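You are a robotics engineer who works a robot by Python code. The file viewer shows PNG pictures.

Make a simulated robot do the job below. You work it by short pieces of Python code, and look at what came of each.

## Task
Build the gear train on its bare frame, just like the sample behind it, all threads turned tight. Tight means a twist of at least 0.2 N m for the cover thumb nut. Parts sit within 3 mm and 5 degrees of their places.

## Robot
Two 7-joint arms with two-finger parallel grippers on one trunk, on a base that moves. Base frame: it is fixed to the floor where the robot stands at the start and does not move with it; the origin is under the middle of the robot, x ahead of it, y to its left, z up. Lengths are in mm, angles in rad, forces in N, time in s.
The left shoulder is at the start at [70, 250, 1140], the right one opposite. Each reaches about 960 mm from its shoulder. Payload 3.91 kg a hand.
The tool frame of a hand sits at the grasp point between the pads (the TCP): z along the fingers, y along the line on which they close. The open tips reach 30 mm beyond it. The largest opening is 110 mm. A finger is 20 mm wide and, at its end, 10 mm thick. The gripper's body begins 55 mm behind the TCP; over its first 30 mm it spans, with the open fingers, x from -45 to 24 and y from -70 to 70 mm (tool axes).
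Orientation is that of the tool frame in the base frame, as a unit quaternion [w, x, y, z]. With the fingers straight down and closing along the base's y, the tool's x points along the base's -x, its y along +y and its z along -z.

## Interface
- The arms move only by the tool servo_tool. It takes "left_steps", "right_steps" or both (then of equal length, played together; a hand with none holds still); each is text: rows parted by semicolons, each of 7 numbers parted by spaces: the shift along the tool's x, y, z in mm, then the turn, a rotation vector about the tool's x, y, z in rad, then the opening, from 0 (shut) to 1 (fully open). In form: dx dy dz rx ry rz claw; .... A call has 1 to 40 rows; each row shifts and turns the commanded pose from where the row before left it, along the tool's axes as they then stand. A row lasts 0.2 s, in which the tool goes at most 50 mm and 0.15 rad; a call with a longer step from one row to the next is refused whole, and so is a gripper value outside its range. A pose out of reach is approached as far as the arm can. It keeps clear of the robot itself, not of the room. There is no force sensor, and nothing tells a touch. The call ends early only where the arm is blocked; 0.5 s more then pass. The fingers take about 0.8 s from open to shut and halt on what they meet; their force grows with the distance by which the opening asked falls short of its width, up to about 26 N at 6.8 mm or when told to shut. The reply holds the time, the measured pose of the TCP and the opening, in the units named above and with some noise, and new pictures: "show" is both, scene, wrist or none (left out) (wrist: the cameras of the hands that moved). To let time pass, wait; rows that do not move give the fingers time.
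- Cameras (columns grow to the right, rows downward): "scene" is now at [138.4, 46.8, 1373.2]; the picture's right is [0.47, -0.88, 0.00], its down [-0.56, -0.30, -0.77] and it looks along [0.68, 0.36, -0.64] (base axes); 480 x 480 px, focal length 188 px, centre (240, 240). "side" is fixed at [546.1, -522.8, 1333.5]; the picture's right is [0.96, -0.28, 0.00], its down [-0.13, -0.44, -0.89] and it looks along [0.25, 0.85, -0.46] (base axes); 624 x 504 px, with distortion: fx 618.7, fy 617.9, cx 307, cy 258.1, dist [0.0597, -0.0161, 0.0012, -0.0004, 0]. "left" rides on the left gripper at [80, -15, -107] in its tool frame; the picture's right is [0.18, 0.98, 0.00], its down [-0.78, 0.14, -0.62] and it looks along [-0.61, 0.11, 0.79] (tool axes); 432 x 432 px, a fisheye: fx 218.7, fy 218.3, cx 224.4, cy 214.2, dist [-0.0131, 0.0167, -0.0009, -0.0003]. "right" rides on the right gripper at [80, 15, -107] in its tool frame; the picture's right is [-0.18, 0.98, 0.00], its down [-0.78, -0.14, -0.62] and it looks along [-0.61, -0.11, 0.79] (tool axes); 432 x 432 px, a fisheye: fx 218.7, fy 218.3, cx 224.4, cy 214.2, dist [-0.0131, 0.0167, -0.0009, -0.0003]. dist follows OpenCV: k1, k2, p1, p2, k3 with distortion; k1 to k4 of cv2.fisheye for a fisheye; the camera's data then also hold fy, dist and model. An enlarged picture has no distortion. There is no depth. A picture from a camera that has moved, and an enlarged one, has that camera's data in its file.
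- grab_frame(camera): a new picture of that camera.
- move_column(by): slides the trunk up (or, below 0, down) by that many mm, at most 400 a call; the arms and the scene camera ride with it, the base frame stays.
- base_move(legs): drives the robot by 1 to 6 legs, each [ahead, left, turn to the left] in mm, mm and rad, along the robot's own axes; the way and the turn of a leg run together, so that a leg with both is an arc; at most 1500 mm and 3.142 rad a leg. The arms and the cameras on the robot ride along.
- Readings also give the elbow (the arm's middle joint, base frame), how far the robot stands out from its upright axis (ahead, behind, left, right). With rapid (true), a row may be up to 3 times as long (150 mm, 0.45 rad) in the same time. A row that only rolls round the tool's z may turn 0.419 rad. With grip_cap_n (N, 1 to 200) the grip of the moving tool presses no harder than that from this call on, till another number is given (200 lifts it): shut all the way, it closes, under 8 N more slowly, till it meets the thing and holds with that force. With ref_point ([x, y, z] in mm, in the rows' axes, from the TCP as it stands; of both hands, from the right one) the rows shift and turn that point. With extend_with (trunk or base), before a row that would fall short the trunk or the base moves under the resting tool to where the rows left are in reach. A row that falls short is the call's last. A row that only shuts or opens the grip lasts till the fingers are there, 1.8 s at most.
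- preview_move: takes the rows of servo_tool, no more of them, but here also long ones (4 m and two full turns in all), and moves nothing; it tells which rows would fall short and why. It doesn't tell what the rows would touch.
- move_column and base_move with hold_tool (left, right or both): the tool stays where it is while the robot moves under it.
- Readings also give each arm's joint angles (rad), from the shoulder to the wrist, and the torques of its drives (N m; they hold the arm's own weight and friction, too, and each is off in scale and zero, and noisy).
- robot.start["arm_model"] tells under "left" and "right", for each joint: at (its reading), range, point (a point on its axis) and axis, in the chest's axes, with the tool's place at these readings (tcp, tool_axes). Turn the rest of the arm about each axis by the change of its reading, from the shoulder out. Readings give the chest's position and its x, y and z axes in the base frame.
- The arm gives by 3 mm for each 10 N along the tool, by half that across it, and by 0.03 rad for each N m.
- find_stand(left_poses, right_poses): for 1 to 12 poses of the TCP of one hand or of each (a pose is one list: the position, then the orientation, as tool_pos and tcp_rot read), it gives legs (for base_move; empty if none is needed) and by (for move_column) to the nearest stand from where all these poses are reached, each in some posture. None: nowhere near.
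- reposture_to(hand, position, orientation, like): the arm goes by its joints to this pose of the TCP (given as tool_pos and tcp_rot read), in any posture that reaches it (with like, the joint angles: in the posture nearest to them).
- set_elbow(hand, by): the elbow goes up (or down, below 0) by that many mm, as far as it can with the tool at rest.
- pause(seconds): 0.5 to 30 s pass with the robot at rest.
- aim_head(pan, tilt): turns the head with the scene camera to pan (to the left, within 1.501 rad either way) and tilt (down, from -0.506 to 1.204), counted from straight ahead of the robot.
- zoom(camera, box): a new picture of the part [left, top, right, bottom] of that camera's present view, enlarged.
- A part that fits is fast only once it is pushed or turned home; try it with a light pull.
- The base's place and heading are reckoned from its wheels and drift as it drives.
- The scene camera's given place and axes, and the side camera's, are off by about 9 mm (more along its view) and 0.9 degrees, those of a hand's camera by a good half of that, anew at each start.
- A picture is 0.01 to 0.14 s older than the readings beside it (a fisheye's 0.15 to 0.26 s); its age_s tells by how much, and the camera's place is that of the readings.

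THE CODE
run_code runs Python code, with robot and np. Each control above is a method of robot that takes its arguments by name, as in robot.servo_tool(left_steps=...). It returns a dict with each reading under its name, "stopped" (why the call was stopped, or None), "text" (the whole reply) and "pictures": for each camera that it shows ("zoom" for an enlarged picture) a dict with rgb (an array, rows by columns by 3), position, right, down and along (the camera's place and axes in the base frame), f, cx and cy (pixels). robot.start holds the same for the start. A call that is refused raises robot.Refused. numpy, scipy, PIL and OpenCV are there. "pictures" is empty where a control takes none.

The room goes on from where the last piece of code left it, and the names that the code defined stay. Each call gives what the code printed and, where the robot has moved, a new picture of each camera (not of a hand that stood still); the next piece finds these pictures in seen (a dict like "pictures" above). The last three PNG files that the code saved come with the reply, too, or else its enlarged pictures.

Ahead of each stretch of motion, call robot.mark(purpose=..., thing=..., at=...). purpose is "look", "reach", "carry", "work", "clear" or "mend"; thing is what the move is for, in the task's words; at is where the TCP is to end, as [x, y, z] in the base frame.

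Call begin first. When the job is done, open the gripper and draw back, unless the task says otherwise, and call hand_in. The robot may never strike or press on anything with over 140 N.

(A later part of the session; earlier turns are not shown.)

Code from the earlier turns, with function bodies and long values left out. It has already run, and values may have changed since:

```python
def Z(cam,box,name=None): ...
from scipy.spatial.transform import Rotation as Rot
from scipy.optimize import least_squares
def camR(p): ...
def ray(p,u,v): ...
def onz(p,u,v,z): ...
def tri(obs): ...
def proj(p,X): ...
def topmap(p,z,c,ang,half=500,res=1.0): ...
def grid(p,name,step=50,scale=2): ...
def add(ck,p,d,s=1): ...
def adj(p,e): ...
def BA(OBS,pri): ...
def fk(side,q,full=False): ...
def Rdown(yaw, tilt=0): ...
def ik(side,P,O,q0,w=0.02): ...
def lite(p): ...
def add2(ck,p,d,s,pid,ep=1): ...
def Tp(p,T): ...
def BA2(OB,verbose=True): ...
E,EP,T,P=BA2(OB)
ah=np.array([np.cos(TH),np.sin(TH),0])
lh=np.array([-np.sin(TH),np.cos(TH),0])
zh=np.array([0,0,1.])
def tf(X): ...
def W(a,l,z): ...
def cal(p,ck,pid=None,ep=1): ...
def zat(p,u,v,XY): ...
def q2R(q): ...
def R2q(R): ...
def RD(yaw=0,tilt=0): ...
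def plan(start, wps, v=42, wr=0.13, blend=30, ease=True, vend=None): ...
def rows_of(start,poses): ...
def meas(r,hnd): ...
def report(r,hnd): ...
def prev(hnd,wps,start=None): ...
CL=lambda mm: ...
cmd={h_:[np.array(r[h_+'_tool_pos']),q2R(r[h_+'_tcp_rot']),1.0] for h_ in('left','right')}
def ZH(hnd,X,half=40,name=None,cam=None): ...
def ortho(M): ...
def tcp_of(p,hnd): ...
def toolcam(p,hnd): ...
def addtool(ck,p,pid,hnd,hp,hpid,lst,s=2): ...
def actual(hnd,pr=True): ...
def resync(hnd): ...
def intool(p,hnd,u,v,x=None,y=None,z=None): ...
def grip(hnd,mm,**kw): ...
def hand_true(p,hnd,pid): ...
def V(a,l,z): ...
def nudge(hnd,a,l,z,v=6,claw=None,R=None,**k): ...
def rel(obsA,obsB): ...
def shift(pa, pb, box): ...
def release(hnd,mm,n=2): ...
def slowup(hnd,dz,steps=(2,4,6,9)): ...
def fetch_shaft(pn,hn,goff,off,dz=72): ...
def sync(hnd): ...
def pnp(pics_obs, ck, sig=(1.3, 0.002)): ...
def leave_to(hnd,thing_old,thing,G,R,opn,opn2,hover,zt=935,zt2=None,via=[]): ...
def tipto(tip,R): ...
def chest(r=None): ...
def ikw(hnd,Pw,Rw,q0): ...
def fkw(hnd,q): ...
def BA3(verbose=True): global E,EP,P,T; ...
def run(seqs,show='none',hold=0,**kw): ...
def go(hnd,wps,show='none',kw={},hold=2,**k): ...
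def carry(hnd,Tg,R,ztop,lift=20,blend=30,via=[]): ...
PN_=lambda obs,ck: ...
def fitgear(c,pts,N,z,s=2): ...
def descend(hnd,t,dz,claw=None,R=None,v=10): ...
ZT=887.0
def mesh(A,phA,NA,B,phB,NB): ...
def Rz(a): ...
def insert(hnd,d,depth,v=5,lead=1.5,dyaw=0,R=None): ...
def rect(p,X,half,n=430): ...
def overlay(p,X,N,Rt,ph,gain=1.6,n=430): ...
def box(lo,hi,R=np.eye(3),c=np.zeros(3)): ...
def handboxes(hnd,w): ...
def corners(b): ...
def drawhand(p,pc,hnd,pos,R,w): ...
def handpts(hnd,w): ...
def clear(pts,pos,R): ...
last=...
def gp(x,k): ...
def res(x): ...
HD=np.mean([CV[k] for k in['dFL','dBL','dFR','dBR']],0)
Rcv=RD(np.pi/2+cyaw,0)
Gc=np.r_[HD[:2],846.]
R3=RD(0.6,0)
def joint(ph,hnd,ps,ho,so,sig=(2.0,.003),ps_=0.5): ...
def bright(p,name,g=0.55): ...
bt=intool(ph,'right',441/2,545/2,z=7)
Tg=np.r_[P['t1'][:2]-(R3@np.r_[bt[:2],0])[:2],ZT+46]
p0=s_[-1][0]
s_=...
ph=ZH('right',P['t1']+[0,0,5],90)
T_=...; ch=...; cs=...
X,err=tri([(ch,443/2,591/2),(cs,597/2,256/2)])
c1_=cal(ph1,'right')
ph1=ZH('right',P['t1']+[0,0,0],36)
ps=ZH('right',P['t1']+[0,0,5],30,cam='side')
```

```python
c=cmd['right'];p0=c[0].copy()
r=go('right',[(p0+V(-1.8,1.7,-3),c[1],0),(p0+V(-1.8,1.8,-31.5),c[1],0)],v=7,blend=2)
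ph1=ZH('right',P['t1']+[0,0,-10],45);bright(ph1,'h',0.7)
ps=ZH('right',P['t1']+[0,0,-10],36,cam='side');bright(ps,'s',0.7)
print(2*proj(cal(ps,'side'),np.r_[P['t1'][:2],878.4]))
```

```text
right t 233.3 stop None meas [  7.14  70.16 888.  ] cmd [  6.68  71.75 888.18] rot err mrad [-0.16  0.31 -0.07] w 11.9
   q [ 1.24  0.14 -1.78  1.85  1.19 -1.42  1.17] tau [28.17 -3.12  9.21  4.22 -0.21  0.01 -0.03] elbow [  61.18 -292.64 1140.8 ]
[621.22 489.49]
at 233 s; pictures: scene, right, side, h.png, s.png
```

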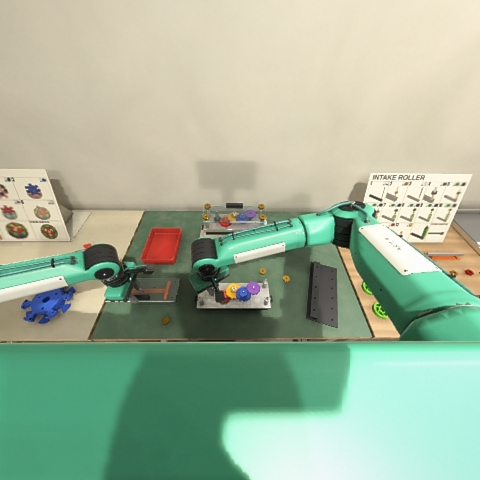

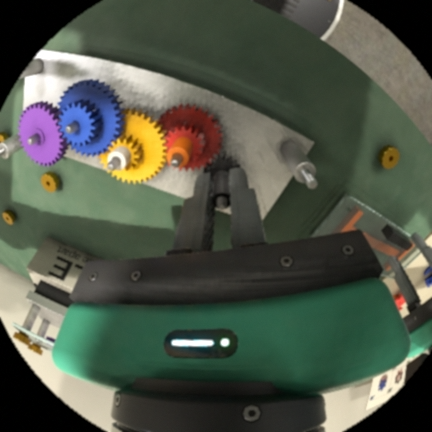

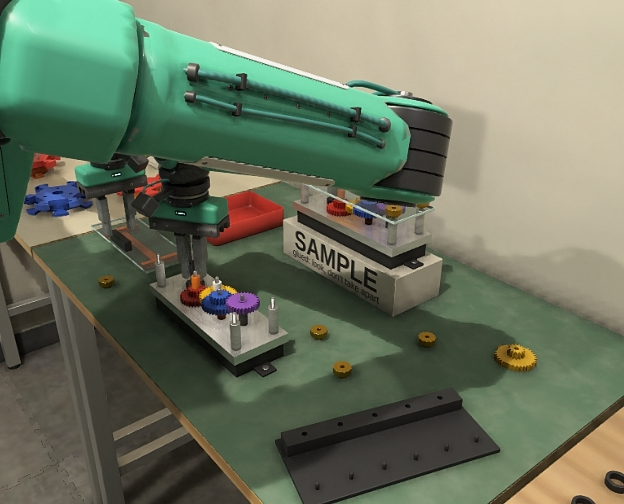

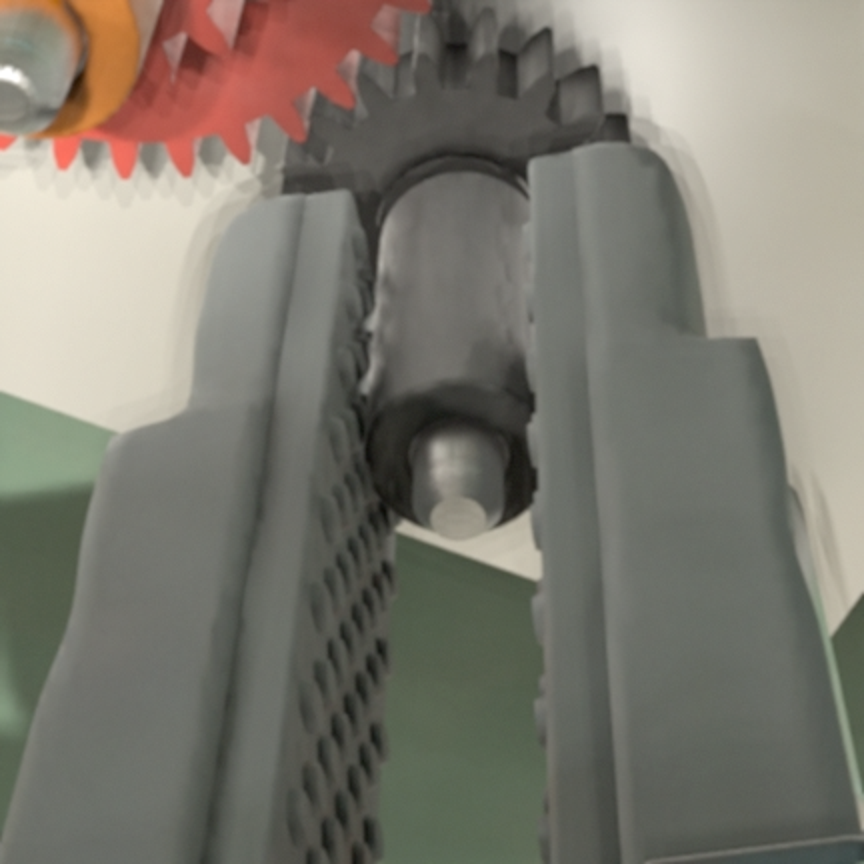

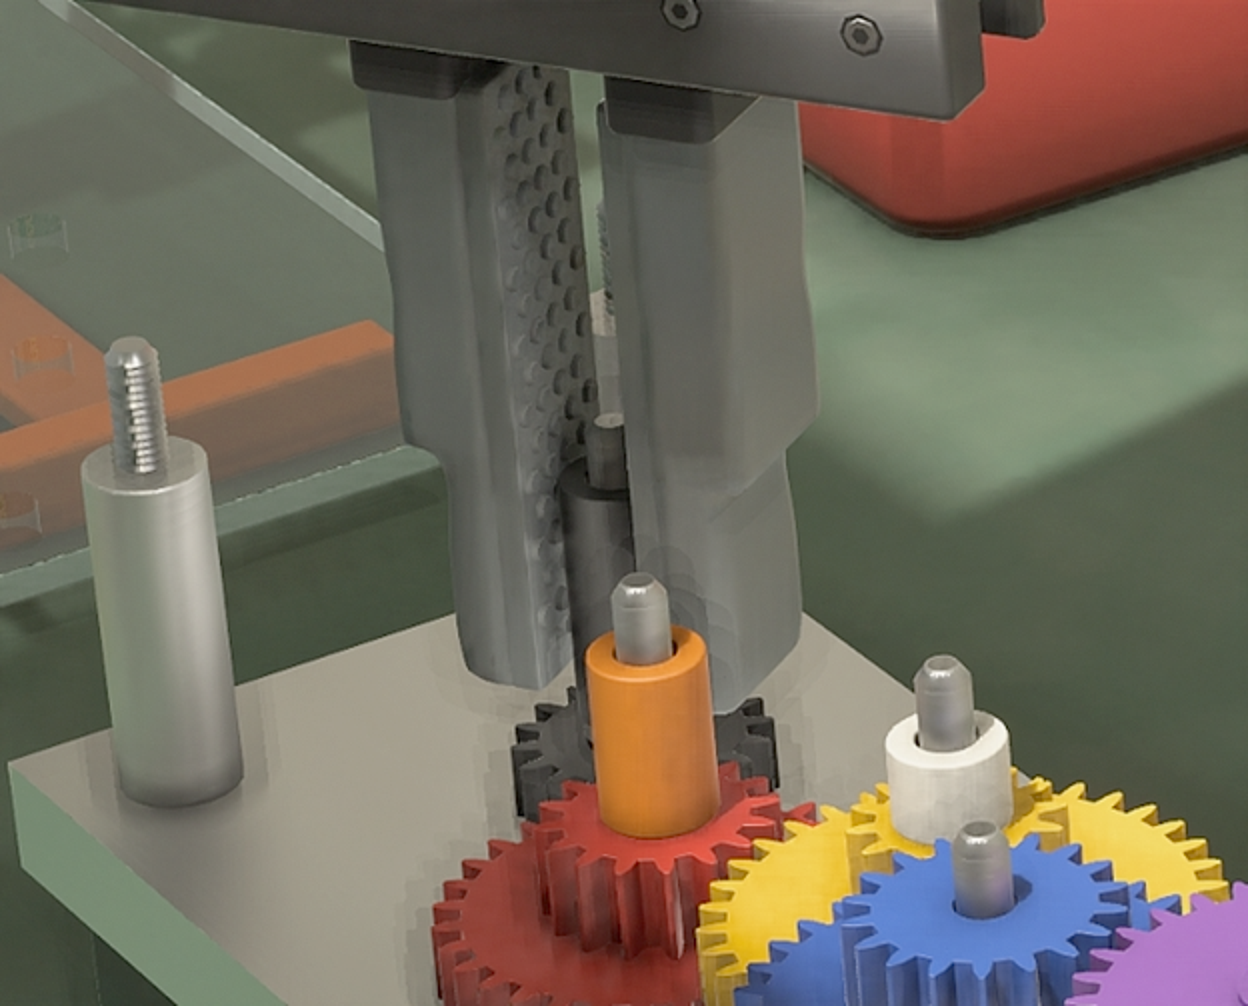

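```python
r=nudge('right',0.3,0,-1.4,v=4,hold=0)
yN=2.3
G=np.r_[P['nC'][:2],833]
q=np.array(last['right_joint angles'])
for X_,y_ in [(W(30,-60,950),1.3),(G+[0,0,25],yN),(W(0,-150,950),3.3),(P['sFR']+[0,0,45],4.2)]:
    q,er=ikw('right',X_,RD(y_,0),q);print(np.round(q,2),round(er,2))
leave_to('right','grey spacer','cover thumb nut',G,RD(yN,0),21,42,25,zt=922,zt2=905,via=[(W(55,-110,945),RD(1.6,0),CL(36))])
ph=ZH('right',P['nC'],55,'h');ps=ZH('right',P['t3']+[0,0,-15],56,'s',cam='side');pl_=ZH('left',HD,95,'l')
```

```text
right t 233.8 stop None meas [  9.38  70.13 887.6 ] cmd [  6.98  71.75 886.78] rot err mrad [-0.16  0.31 -0.07] w 11.9
   q [ 1.24  0.14 -1.78  1.85  1.18 -1.42  1.17] tau [27.49 -2.65  9.05  3.96 -0.5   0.06 -0.1 ] elbow [  58.61 -293.99 1142.  ]
[ 1.42  0.49 -1.8   2.1   1.3  -1.38  0.35] 0.0
[ 1.44  0.76 -2.05  1.98  1.22 -1.1  -0.98] 0.0
[ 1.63  0.68 -2.08  2.28  1.29 -1.19 -1.67] 0.0
[ 1.66  0.51 -2.15  2.3   1.26 -1.12 -2.37] 0.0
right t 234.4 stop None meas [  8.04  70.55 885.9 ] cmd [  6.98  71.75 886.78] rot err mrad [-0.38  2.29 -0.07] w 20.6
   q [ 1.24  0.14 -1.78  1.85  1.18 -1.42  1.16] tau [27.79 -2.72  9.95  4.1  -0.28  0.01 -0.2 ] elbow [  58.61 -293.99 1142.  ]
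right t 238.9 stop None meas [  81.17 -207.42  859.9 ] cmd [  76.98 -205.29  858.  ] rot err mrad [ 3.93  2.14 -6.92] w 41.1
   q [ 1.41  0.78 -2.    1.99  1.22 -1.13 -0.99] tau [26.9   1.67  8.25  4.15 -0.38  0.05 -0.13] elbow [ -29.8  -525.28 1215.  ]
  sync [ 4.33 -1.96  1.6 ] [ 3.27  2.5  -5.9 ] diff [-0.27 -0.35  0.6 ]
at 239 s; pictures: scene, right, side, h.png, s.png, l.png
```

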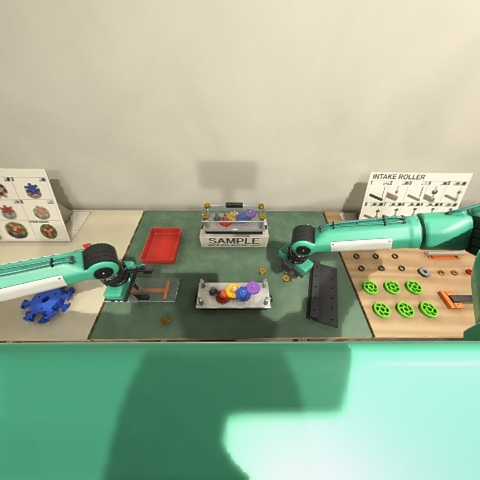

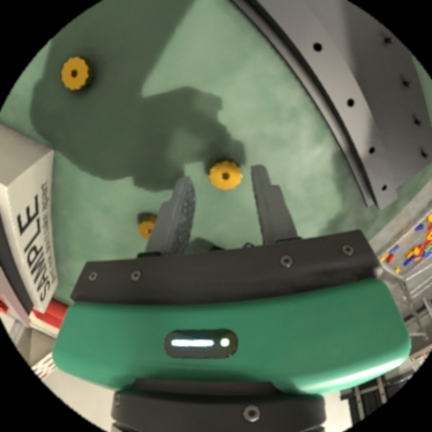

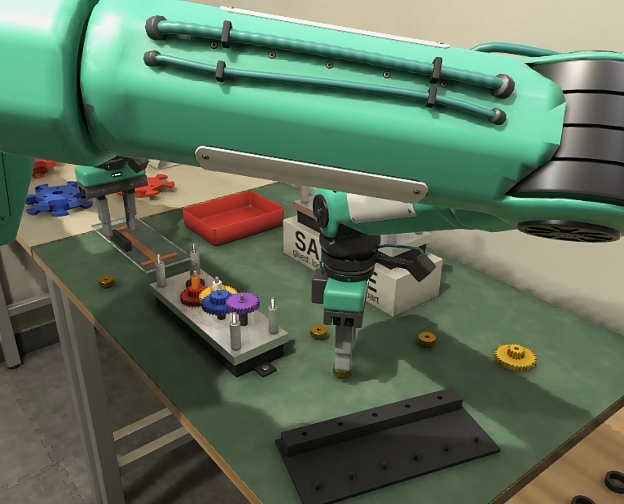

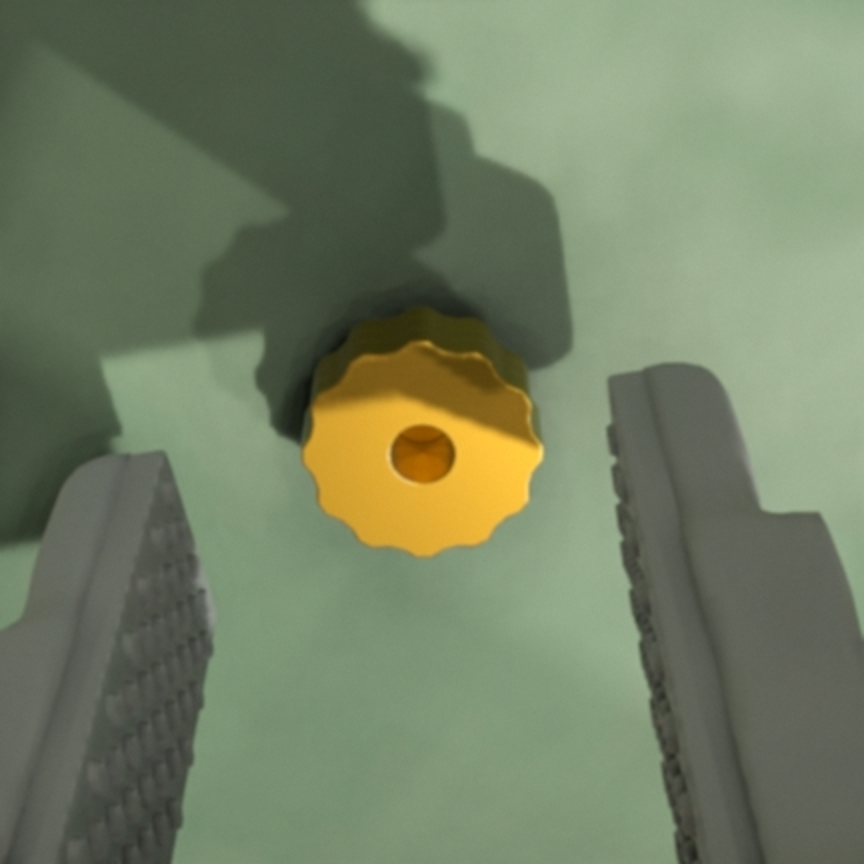

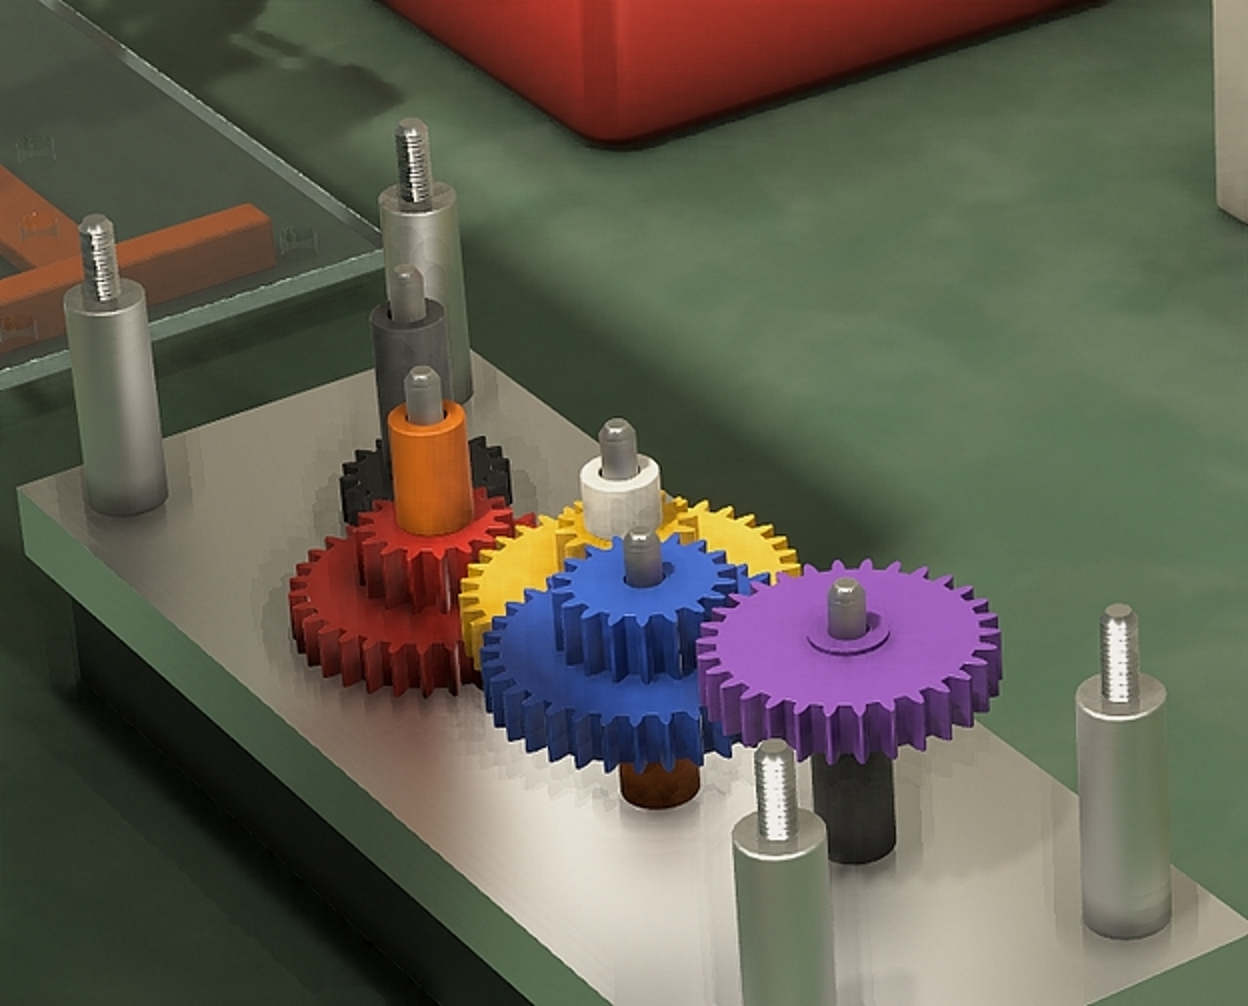

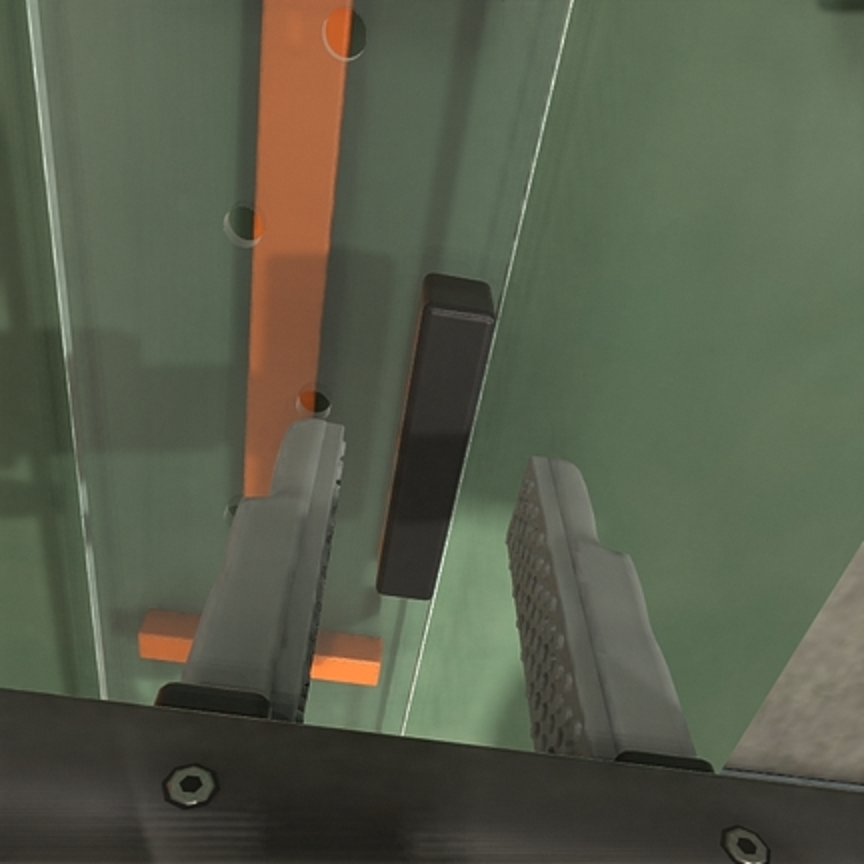

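```python
sync('left')
cn=[(425,311),(495,318),(432,600),(376,594)]
for z in (40,42,44):
    T4=np.array([intool(pl_,'left',u/2,v/2,z=z) for u,v in cn]);cen_=T4.mean(0);ax_=(T4[0]+T4[1]-T4[2]-T4[3])/2
    print(z,cen_,'len',np.linalg.norm(ax_),'ang',np.arctan2(ax_[1],ax_[0]),'w',np.linalg.norm(T4[0]-T4[1]),np.linalg.norm(T4[2]-T4[3]))
hs=np.array([intool(pl_,'left',u/2,v/2,z=61.5) for u,v in [(344,30),(243,221),(313,400)]]);print(hs, np.linalg.norm(hs[0]-hs[2]))
ed=np.array([intool(pl_,'left',u/2,v/2,z=61.5) for u,v in [(573,0),(403,730)]]);print(ed,np.arctan2(ed[0,1]-ed[1,1],ed[0,0]-ed[1,0]))
print('hole dia',np.linalg.norm(intool(pl_,'left',322/2,30/2,z=61.5)-intool(pl_,'left',366/2,34/2,z=61.5)))
pl2=Z('left',[120,0,290,170]);bright(pl2,'l',0.8)
print(tf(cmd['left'][0]))
```

```text
sync [0.14 0.98 0.57] [ 0.24 -0.06  0.37] diff [-0.92  1.16  0.81]
40 [-3.08  0.66 40.  ] len 67.28962593447251 ang -0.011143553844033515 w 12.801386264931041 13.094333775889973
42 [-4.25  0.88 42.  ] len 68.21089069032254 ang -0.011143553844033498 w 12.976650517453248 13.273608783612737
44 [-5.42  1.1  44.  ] len 69.13215544617259 ang -0.011143553844033503 w 13.151914769975443 13.452883791335495
[[ 67.56 -26.98  61.5 ]
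 [ 33.43 -42.71  61.5 ]
 [ -1.79 -25.78  61.5 ]] 69.35108295728661
[[  78.51   10.29   61.5 ]
 [-106.34   11.64   61.5 ]] -0.007335350561105968
hole dia 7.513380726621618
[ -1.7  329.24 876.09]
at 239 s; pictures: l.png
```

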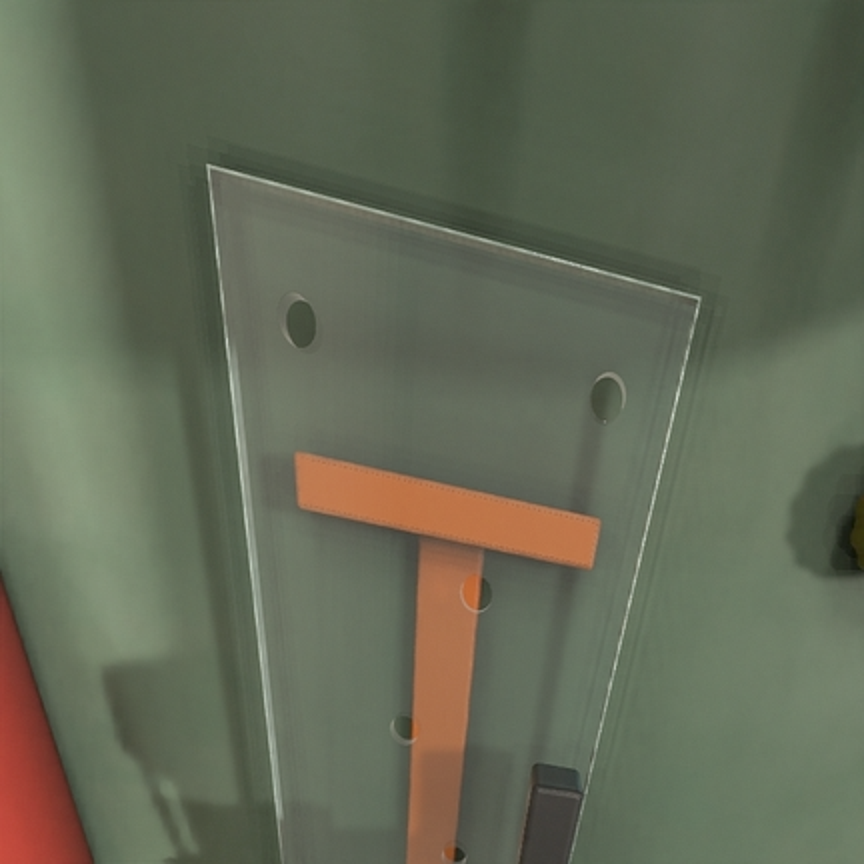

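```python
robot.mark(purpose='reach',thing='cover',at=list(Gc))
r=descend('left',[-5.0,1.0,0],30.3,claw=26,R=Rz(0.002)@Rcv)
r=grip('left',0)
pl_=ZH('left',HD,95,'l');ps=ZH('left',HD+V(15,-20,-10),42,'s',cam='side')
```

```text
left t 240.2 stop None meas [ -2.09 334.09 847.7 ] cmd [ -2.65 334.24 845.79] rot err mrad [-3.31 -2.25  1.54] w 26.5
   q [ 0.86  1.24 -1.49  2.17  1.02 -1.22  2.59] tau [9.74 6.31 1.56 5.2  0.06 0.02 0.18] elbow [-197.97  618.92 1172.9 ]
left t 240.8 stop None meas [ -1.68 334.03 847.7 ] cmd [ -2.65 334.24 845.79] rot err mrad [-3.31 -2.25  1.54] w 13.5
   q [ 0.86  1.24 -1.49  2.17  1.02 -1.22  2.59] tau [ 9.99  7.36  0.94  5.47  0.11 -0.17  0.18] elbow [-197.97  618.92 1172.9 ]
at 241 s; pictures: scene, left, side, l.png, s.png
```

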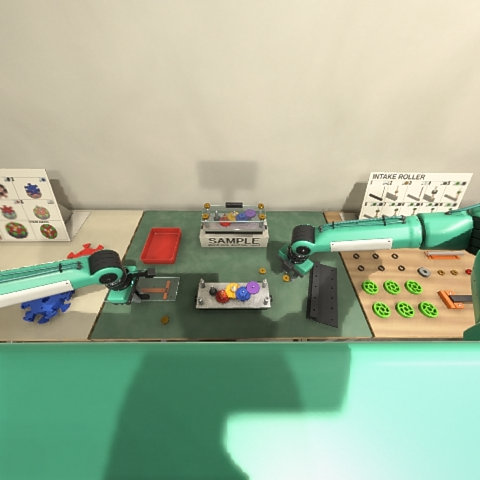

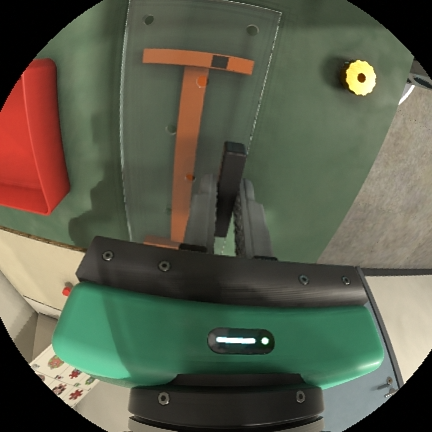

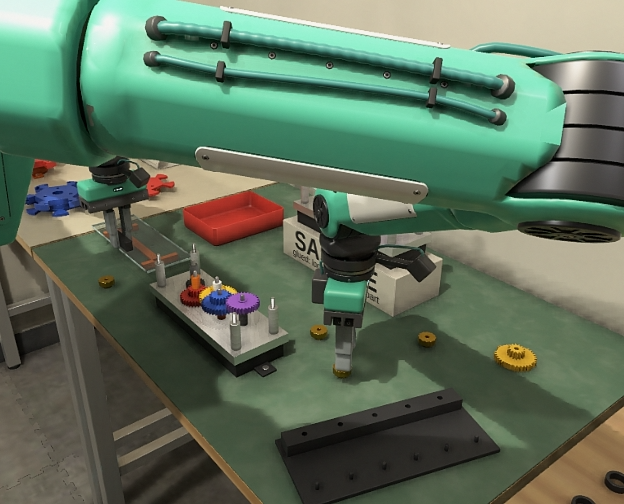

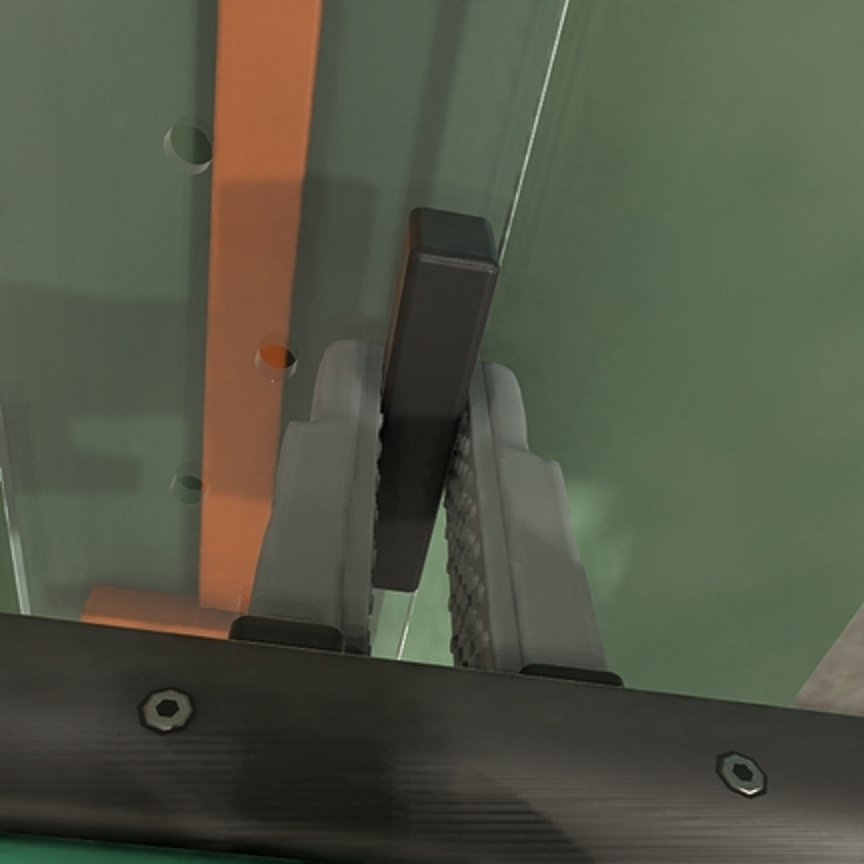

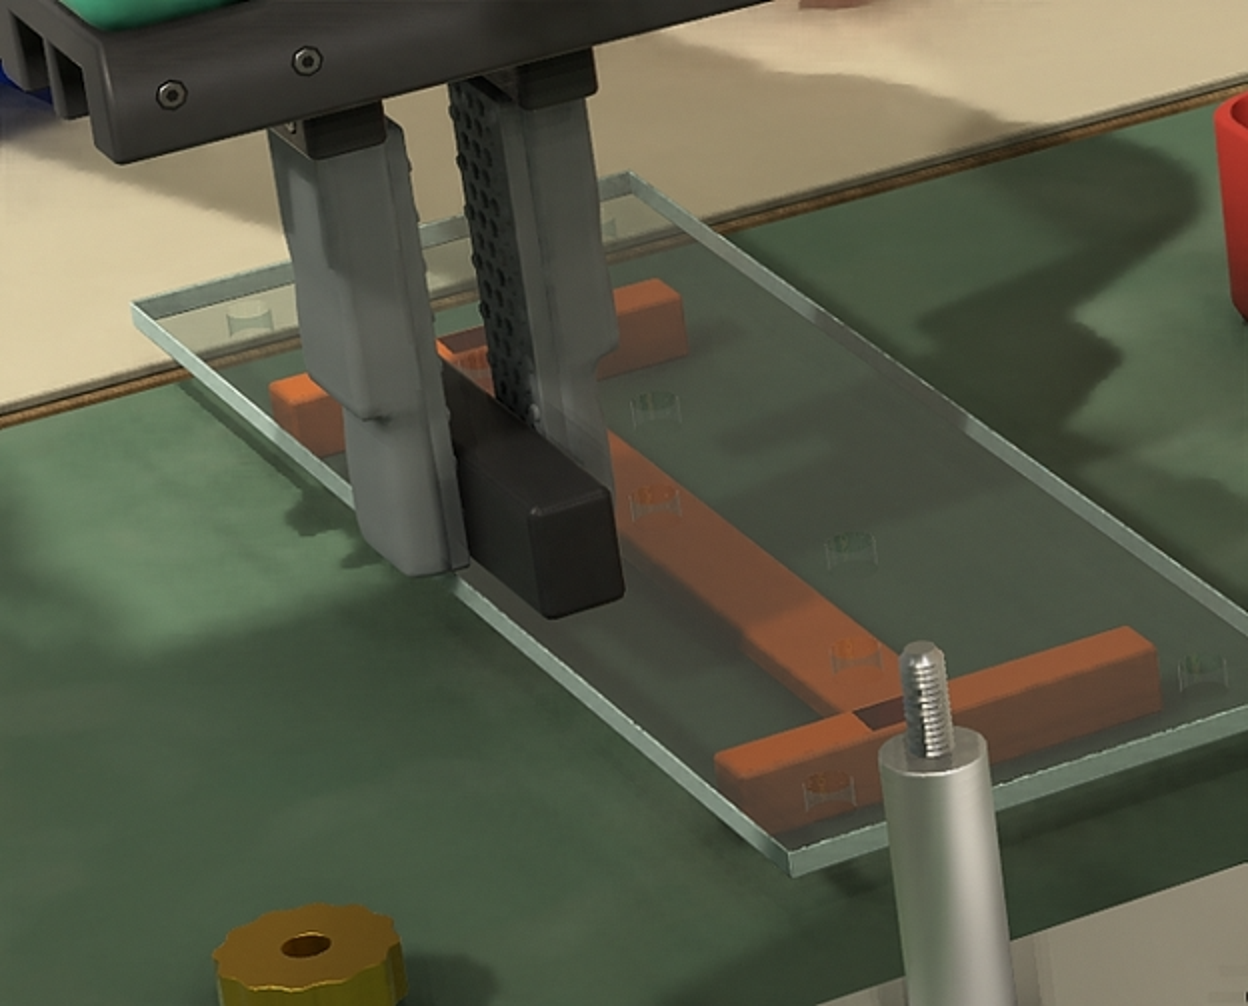

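```python
R0=cmd['left'][1].copy()
Rfin=Rz(-np.pi+0.001)@R0
Tg=W(36.5,-3.5,941)
s_=slowup('left',20,(2,4,6,8));p0=s_[-1][0]
s_+=plan(s_[-1],[(np.r_[p0[:2],905],R0,0),(W(10,235,964),Rz(-1.3)@R0,0),(W(25,110,964),Rz(-2.5)@R0,0),(np.r_[Tg[:2],960],Rfin,0),(Tg,Rfin,0)],blend=30,wr=0.12)
print(len(s_));r=robot.preview_move(left_steps=rows_of(cmd['left'],s_[:40]));print(r['text'])
if r['text'].startswith('every') and len(s_)<=45:
    robot.mark(purpose='carry',thing='cover',at=list(np.r_[Tg[:2],916]))
    r=run({'left':s_},hold=2)
    sync('left')
    ps=ZH('left',P['t3']+[0,0,5],60,cam='side');bright(ps,'s',0.8)
    pa=ZH('left',W(0,107,897),75);bright(pa,'l',0.8)
    pc=ZH('left',W(0,0,897),45,cam='scene');bright(pc,'c',0.8)
```

```text
34
every row is in reach
left t 248.7 stop None meas [ 37.88  -1.75 940.6 ] cmd [ 36.5  -3.5 941. ] rot err mrad [-2.18 -3.9   2.2 ] w 13.5
   q [ 1.3   0.36 -1.67  2.    1.25 -1.5   0.11] tau [21.37 -1.72  5.27  5.08  0.03 -0.02  0.08] elbow [  52.22  368.44 1165.7 ]
  sync [ 1.71  1.55 -0.64] [-1.94 -4.97  3.42] diff [-0.66  0.4   0.47]
at 249 s; pictures: scene, left, side, s.png, l.png, c.png
```

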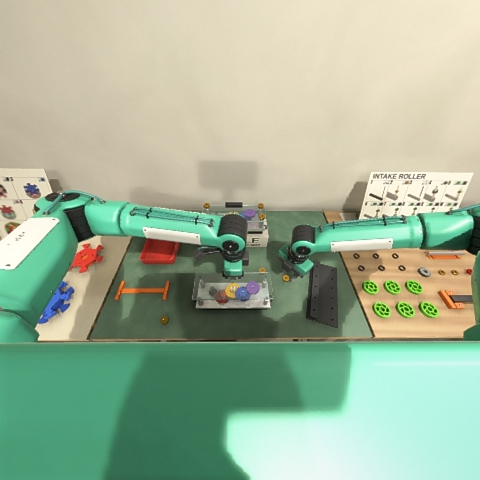

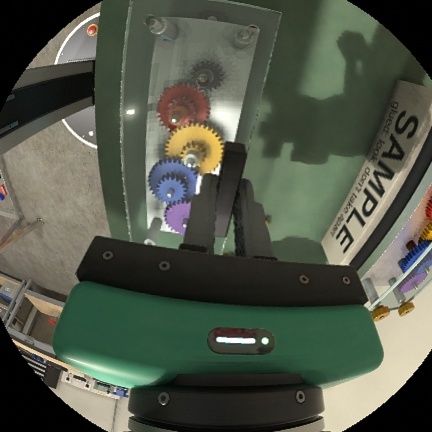

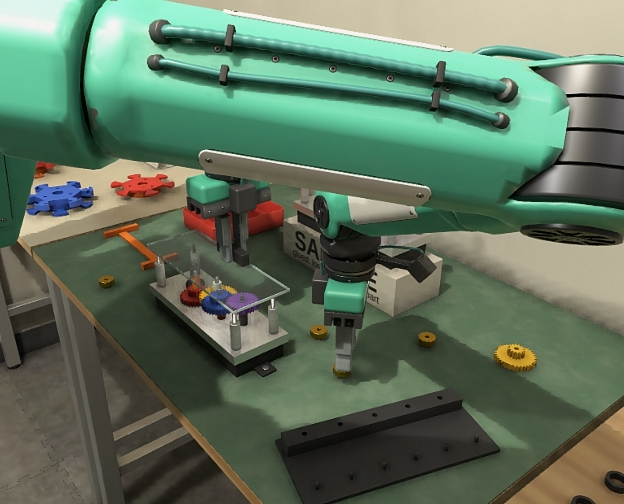

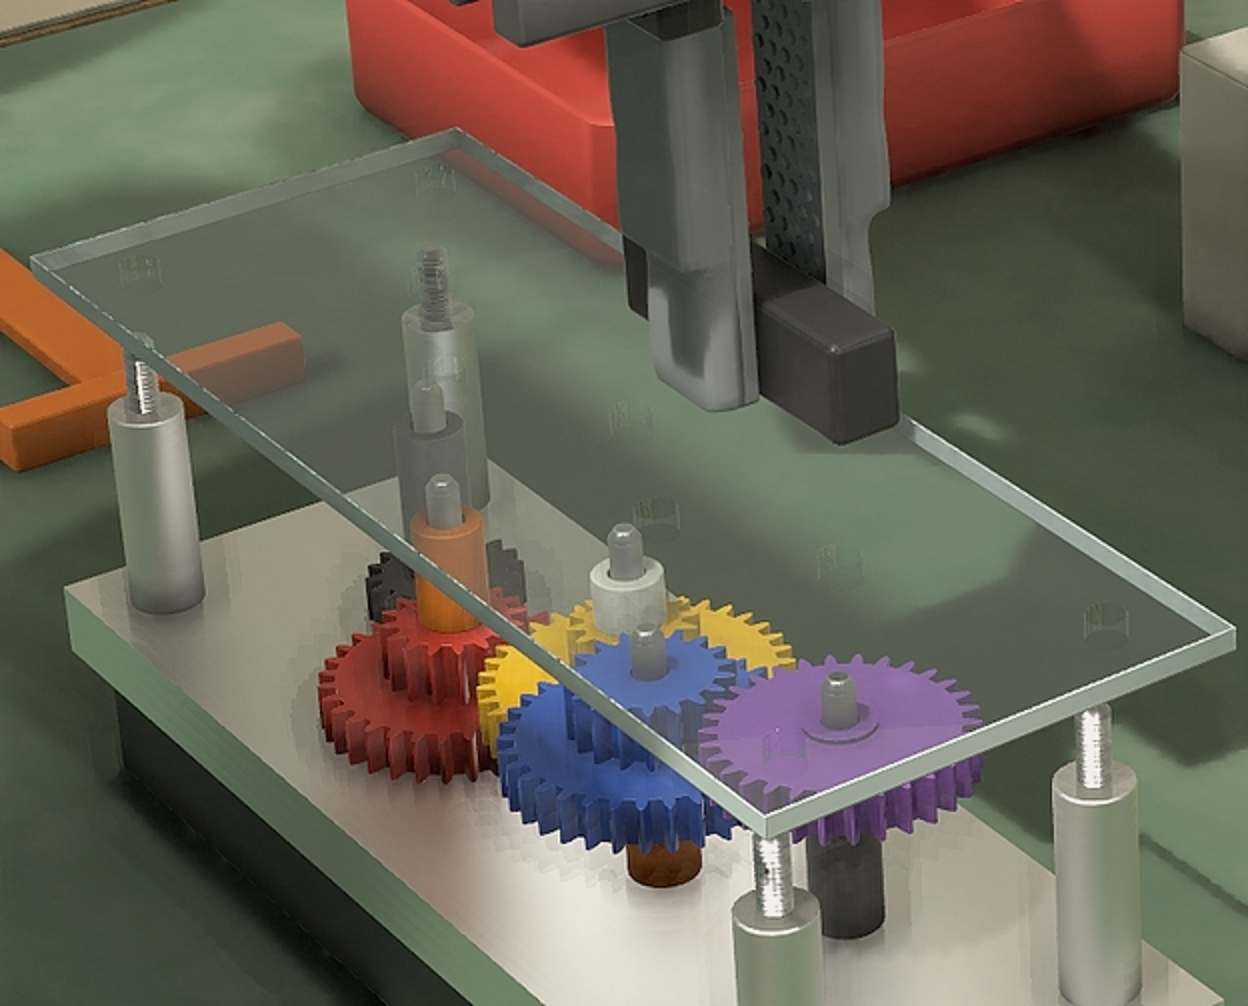

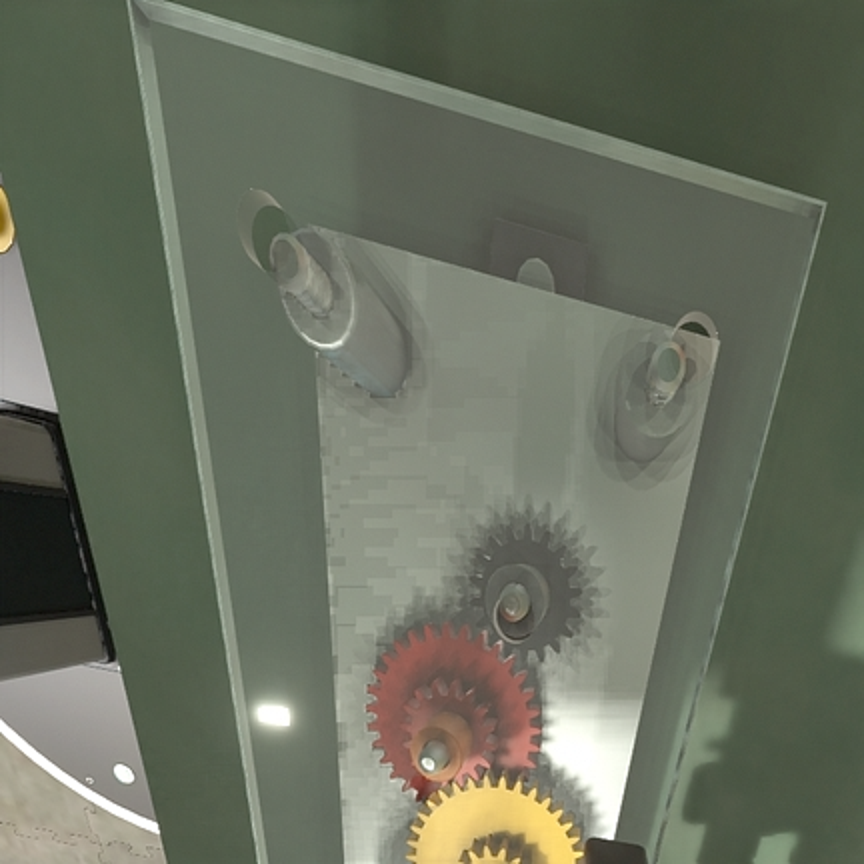

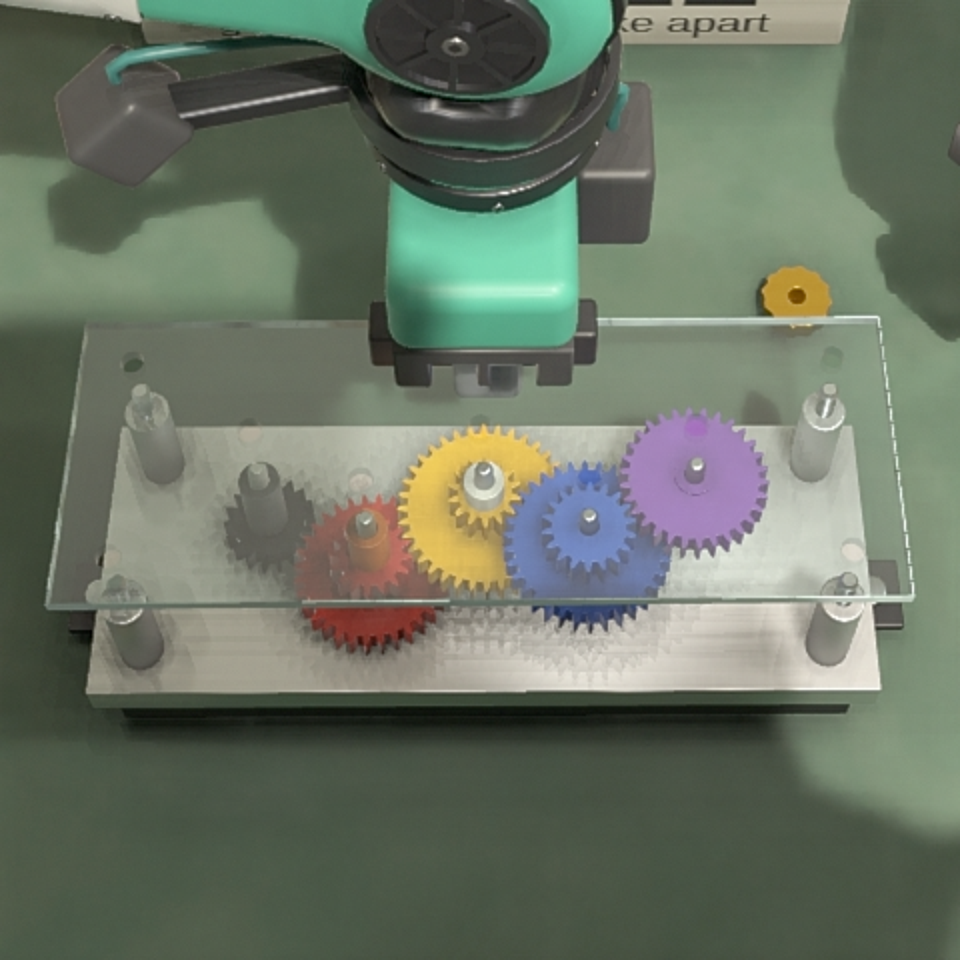

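```python
cen0=np.mean([P[k] for k in['sFL','sBL','sFR','sBR']],0)
CM={'oFL':(-31.2,109,0),'oBL':(31.2,109,0),'oFR':(-31.2,-109,0),'oBR':(31.2,-109,0),'q1':(8.8,71.9,0),'q2':(-7.5,37.2,0),'q3':(8.8,1.2,0),'q4':(-7,-32.1,0),'q5':(8.7,-64.0,0)}
SG={'FL':(-1,1),'BL':(1,1),'FR':(-1,-1),'BR':(1,-1)}
def coverfit(views):
    # views: (pic, camname, landmarks{k:(u,v)}, cover{k:(u,v,depth)}, weight)
    cams=[]
    for pic,ck,lm,cv,w in views:
        sig=(3.0,.004) if ck!='side' else (0.3,.0006)
        base=cal(pic,ck)
        def r(e): return np.r_[np.ravel([(proj(adj(base,e),P[k])-np.array(v)/2)/0.7 for k,v in lm.items()]),e[:3]/sig[0],e[3:]/sig[1]]
        s=least_squares(r,np.zeros(6),x_scale=[1,1,1,.002,.002,.002]);cams.append(adj(base,s.x));print('  ',ck,'lm rms %.2f'%np.sqrt(np.mean(s.fun[:-6]**2)),np.round(s.x[:3],1),np.round(s.x[3:]*1e3,1))
    A_=np.array([ah,lh,zh]).T
    def Xc(x,k,dep):
        m=np.array([SG[k[1:]][0]*x[6],SG[k[1:]][1]*x[7],0]) if k[0]=='k' else np.array(CM[k],float)
        return cen0+A_@(x[:3]+Rot.from_rotvec(x[3:6]).apply(m-[0,0,dep]))
    def r(x): return np.r_[np.ravel([(proj(c,Xc(x,k,v[2]))-np.array(v[:2])/2)*vw[4] for c,vw in zip(cams,views) for k,v in vw[3].items()]),(x[6]-45)/0.5,(x[7]-125)/0.7]
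    s=least_squares(r,[0,0,10,0,0,0,45,125],x_scale=[1,1,1,.01,.01,.01,1,1]);x=s.x
    sd=np.sqrt(np.diag(np.linalg.inv(s.jac.T@s.jac)))*np.sqrt(np.mean(s.fun**2))
    print('centre off (a,l), top above stud tips',np.round(x[:3],2),'rot mrad',np.round(x[3:6]*1e3,1),'half size',np.round(x[6:],2),'rms %.2f'%np.sqrt(np.mean(s.fun**2)),'sd',np.round(sd[:3],2),np.round(sd[3:6]*1e3,1))
    for k in SG: print('   ',k,np.round(tf(Xc(x,'o'+k,4))-tf(P['s'+k]),2))
    return x,s
vs=(ps,'side',{'sFL':(139,337),'sBL':(432,250),'sBR':(1093,708),'t2':(442,479),'t3':(624,528),'t4':(647,627),'t5':(838,677)},
 {'kFL':(32,257,0),'kBL':(457,128,0),'kBR':(1236,629,0),'kFR':(768,817,0),'oFL':(140,271,2),'oBL':(435,180,2),'oBR':(1106,624,2),'oFR':(783,748,2),'q3':(630,419,2),'q4':(657,517,2),'q5':(840,565,2)},1)
vc=(pc,'scene',{'sBL':(140,389),'sBR':(829,389),'sFR':(849,578),'sFL':(116,582),'t1':(257,468),'t2':(364,517),'t3':(484,468),'t4':(589,514),'t5':(697,463)},
 {'kBL':(87,322,0),'kBR':(879,316,0),'kFR':(914,595,0),'kFL':(48,604,0),'oBL':(132,361,2),'oBR':(833,356,2),'oFR':(854,550,2),'q1':(249,432,2),'q2':(360,481,2),'q4':(589,476,2),'q5':(697,426,2)},1)
vh=(pa,'left',{'sFL':(288,260),'sBL':(668,364),'t1':(512,603),'t2':(428,763)},{'kBL':(826,203,0),'oFL':(263,228,0),'oBL':(694,338,0)},0.7)
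x,s=coverfit([vs,vc]);x,s=coverfit([vs,vc,vh])
pR=ZH('left',W(0,-110,897),32,cam='side');bright(pR,'s',0.8)
pcL=ZH('left',W(0,100,897),18,cam='scene');bright(pcL,'l',0.8)
pcR=ZH('left',W(0,-100,897),18,cam='scene');bright(pcR,'c',0.8)
```

```text
side lm rms 0.89 [-0.  -0.1 -0. ] [-0.3  0.1  0.3]
   scene lm rms 0.75 [-0.4  1.   1.6] [-0.6  0.   0.1]
centre off (a,l), top above stud tips [ 2.82  0.38 15.13] rot mrad [-3.6 -6.3  4.3] half size [ 44.87 124.79] rms 0.93 sd [0.13 0.16 0.15] [1.2 3.3 1. ]
    FL [ 2.07  0.74 10.66]
    BL [ 2.35  0.76 11.13]
    FR [ 3.49 -0.13 11.  ]
    BR [ 3.45  0.09 11.72]
   side lm rms 0.89 [-0.  -0.1 -0. ] [-0.3  0.1  0.3]
   scene lm rms 0.75 [-0.4  1.   1.6] [-0.6  0.   0.1]
   left lm rms 0.69 [-0.6  1.7 -0.9] [-1.4 -0.5  1.1]
centre off (a,l), top above stud tips [ 2.72  0.02 15.25] rot mrad [-4.1 -6.6  4.1] half size [ 44.91 124.53] rms 1.06 sd [0.12 0.13 0.16] [1.3 3.7 1. ]
    FL [ 2.    0.38 10.72]
    BL [ 2.28  0.39 11.22]
    FR [ 3.36 -0.48 11.16]
    BR [ 3.33 -0.28 11.9 ]
at 249 s; pictures: s.png, l.png, c.png
```

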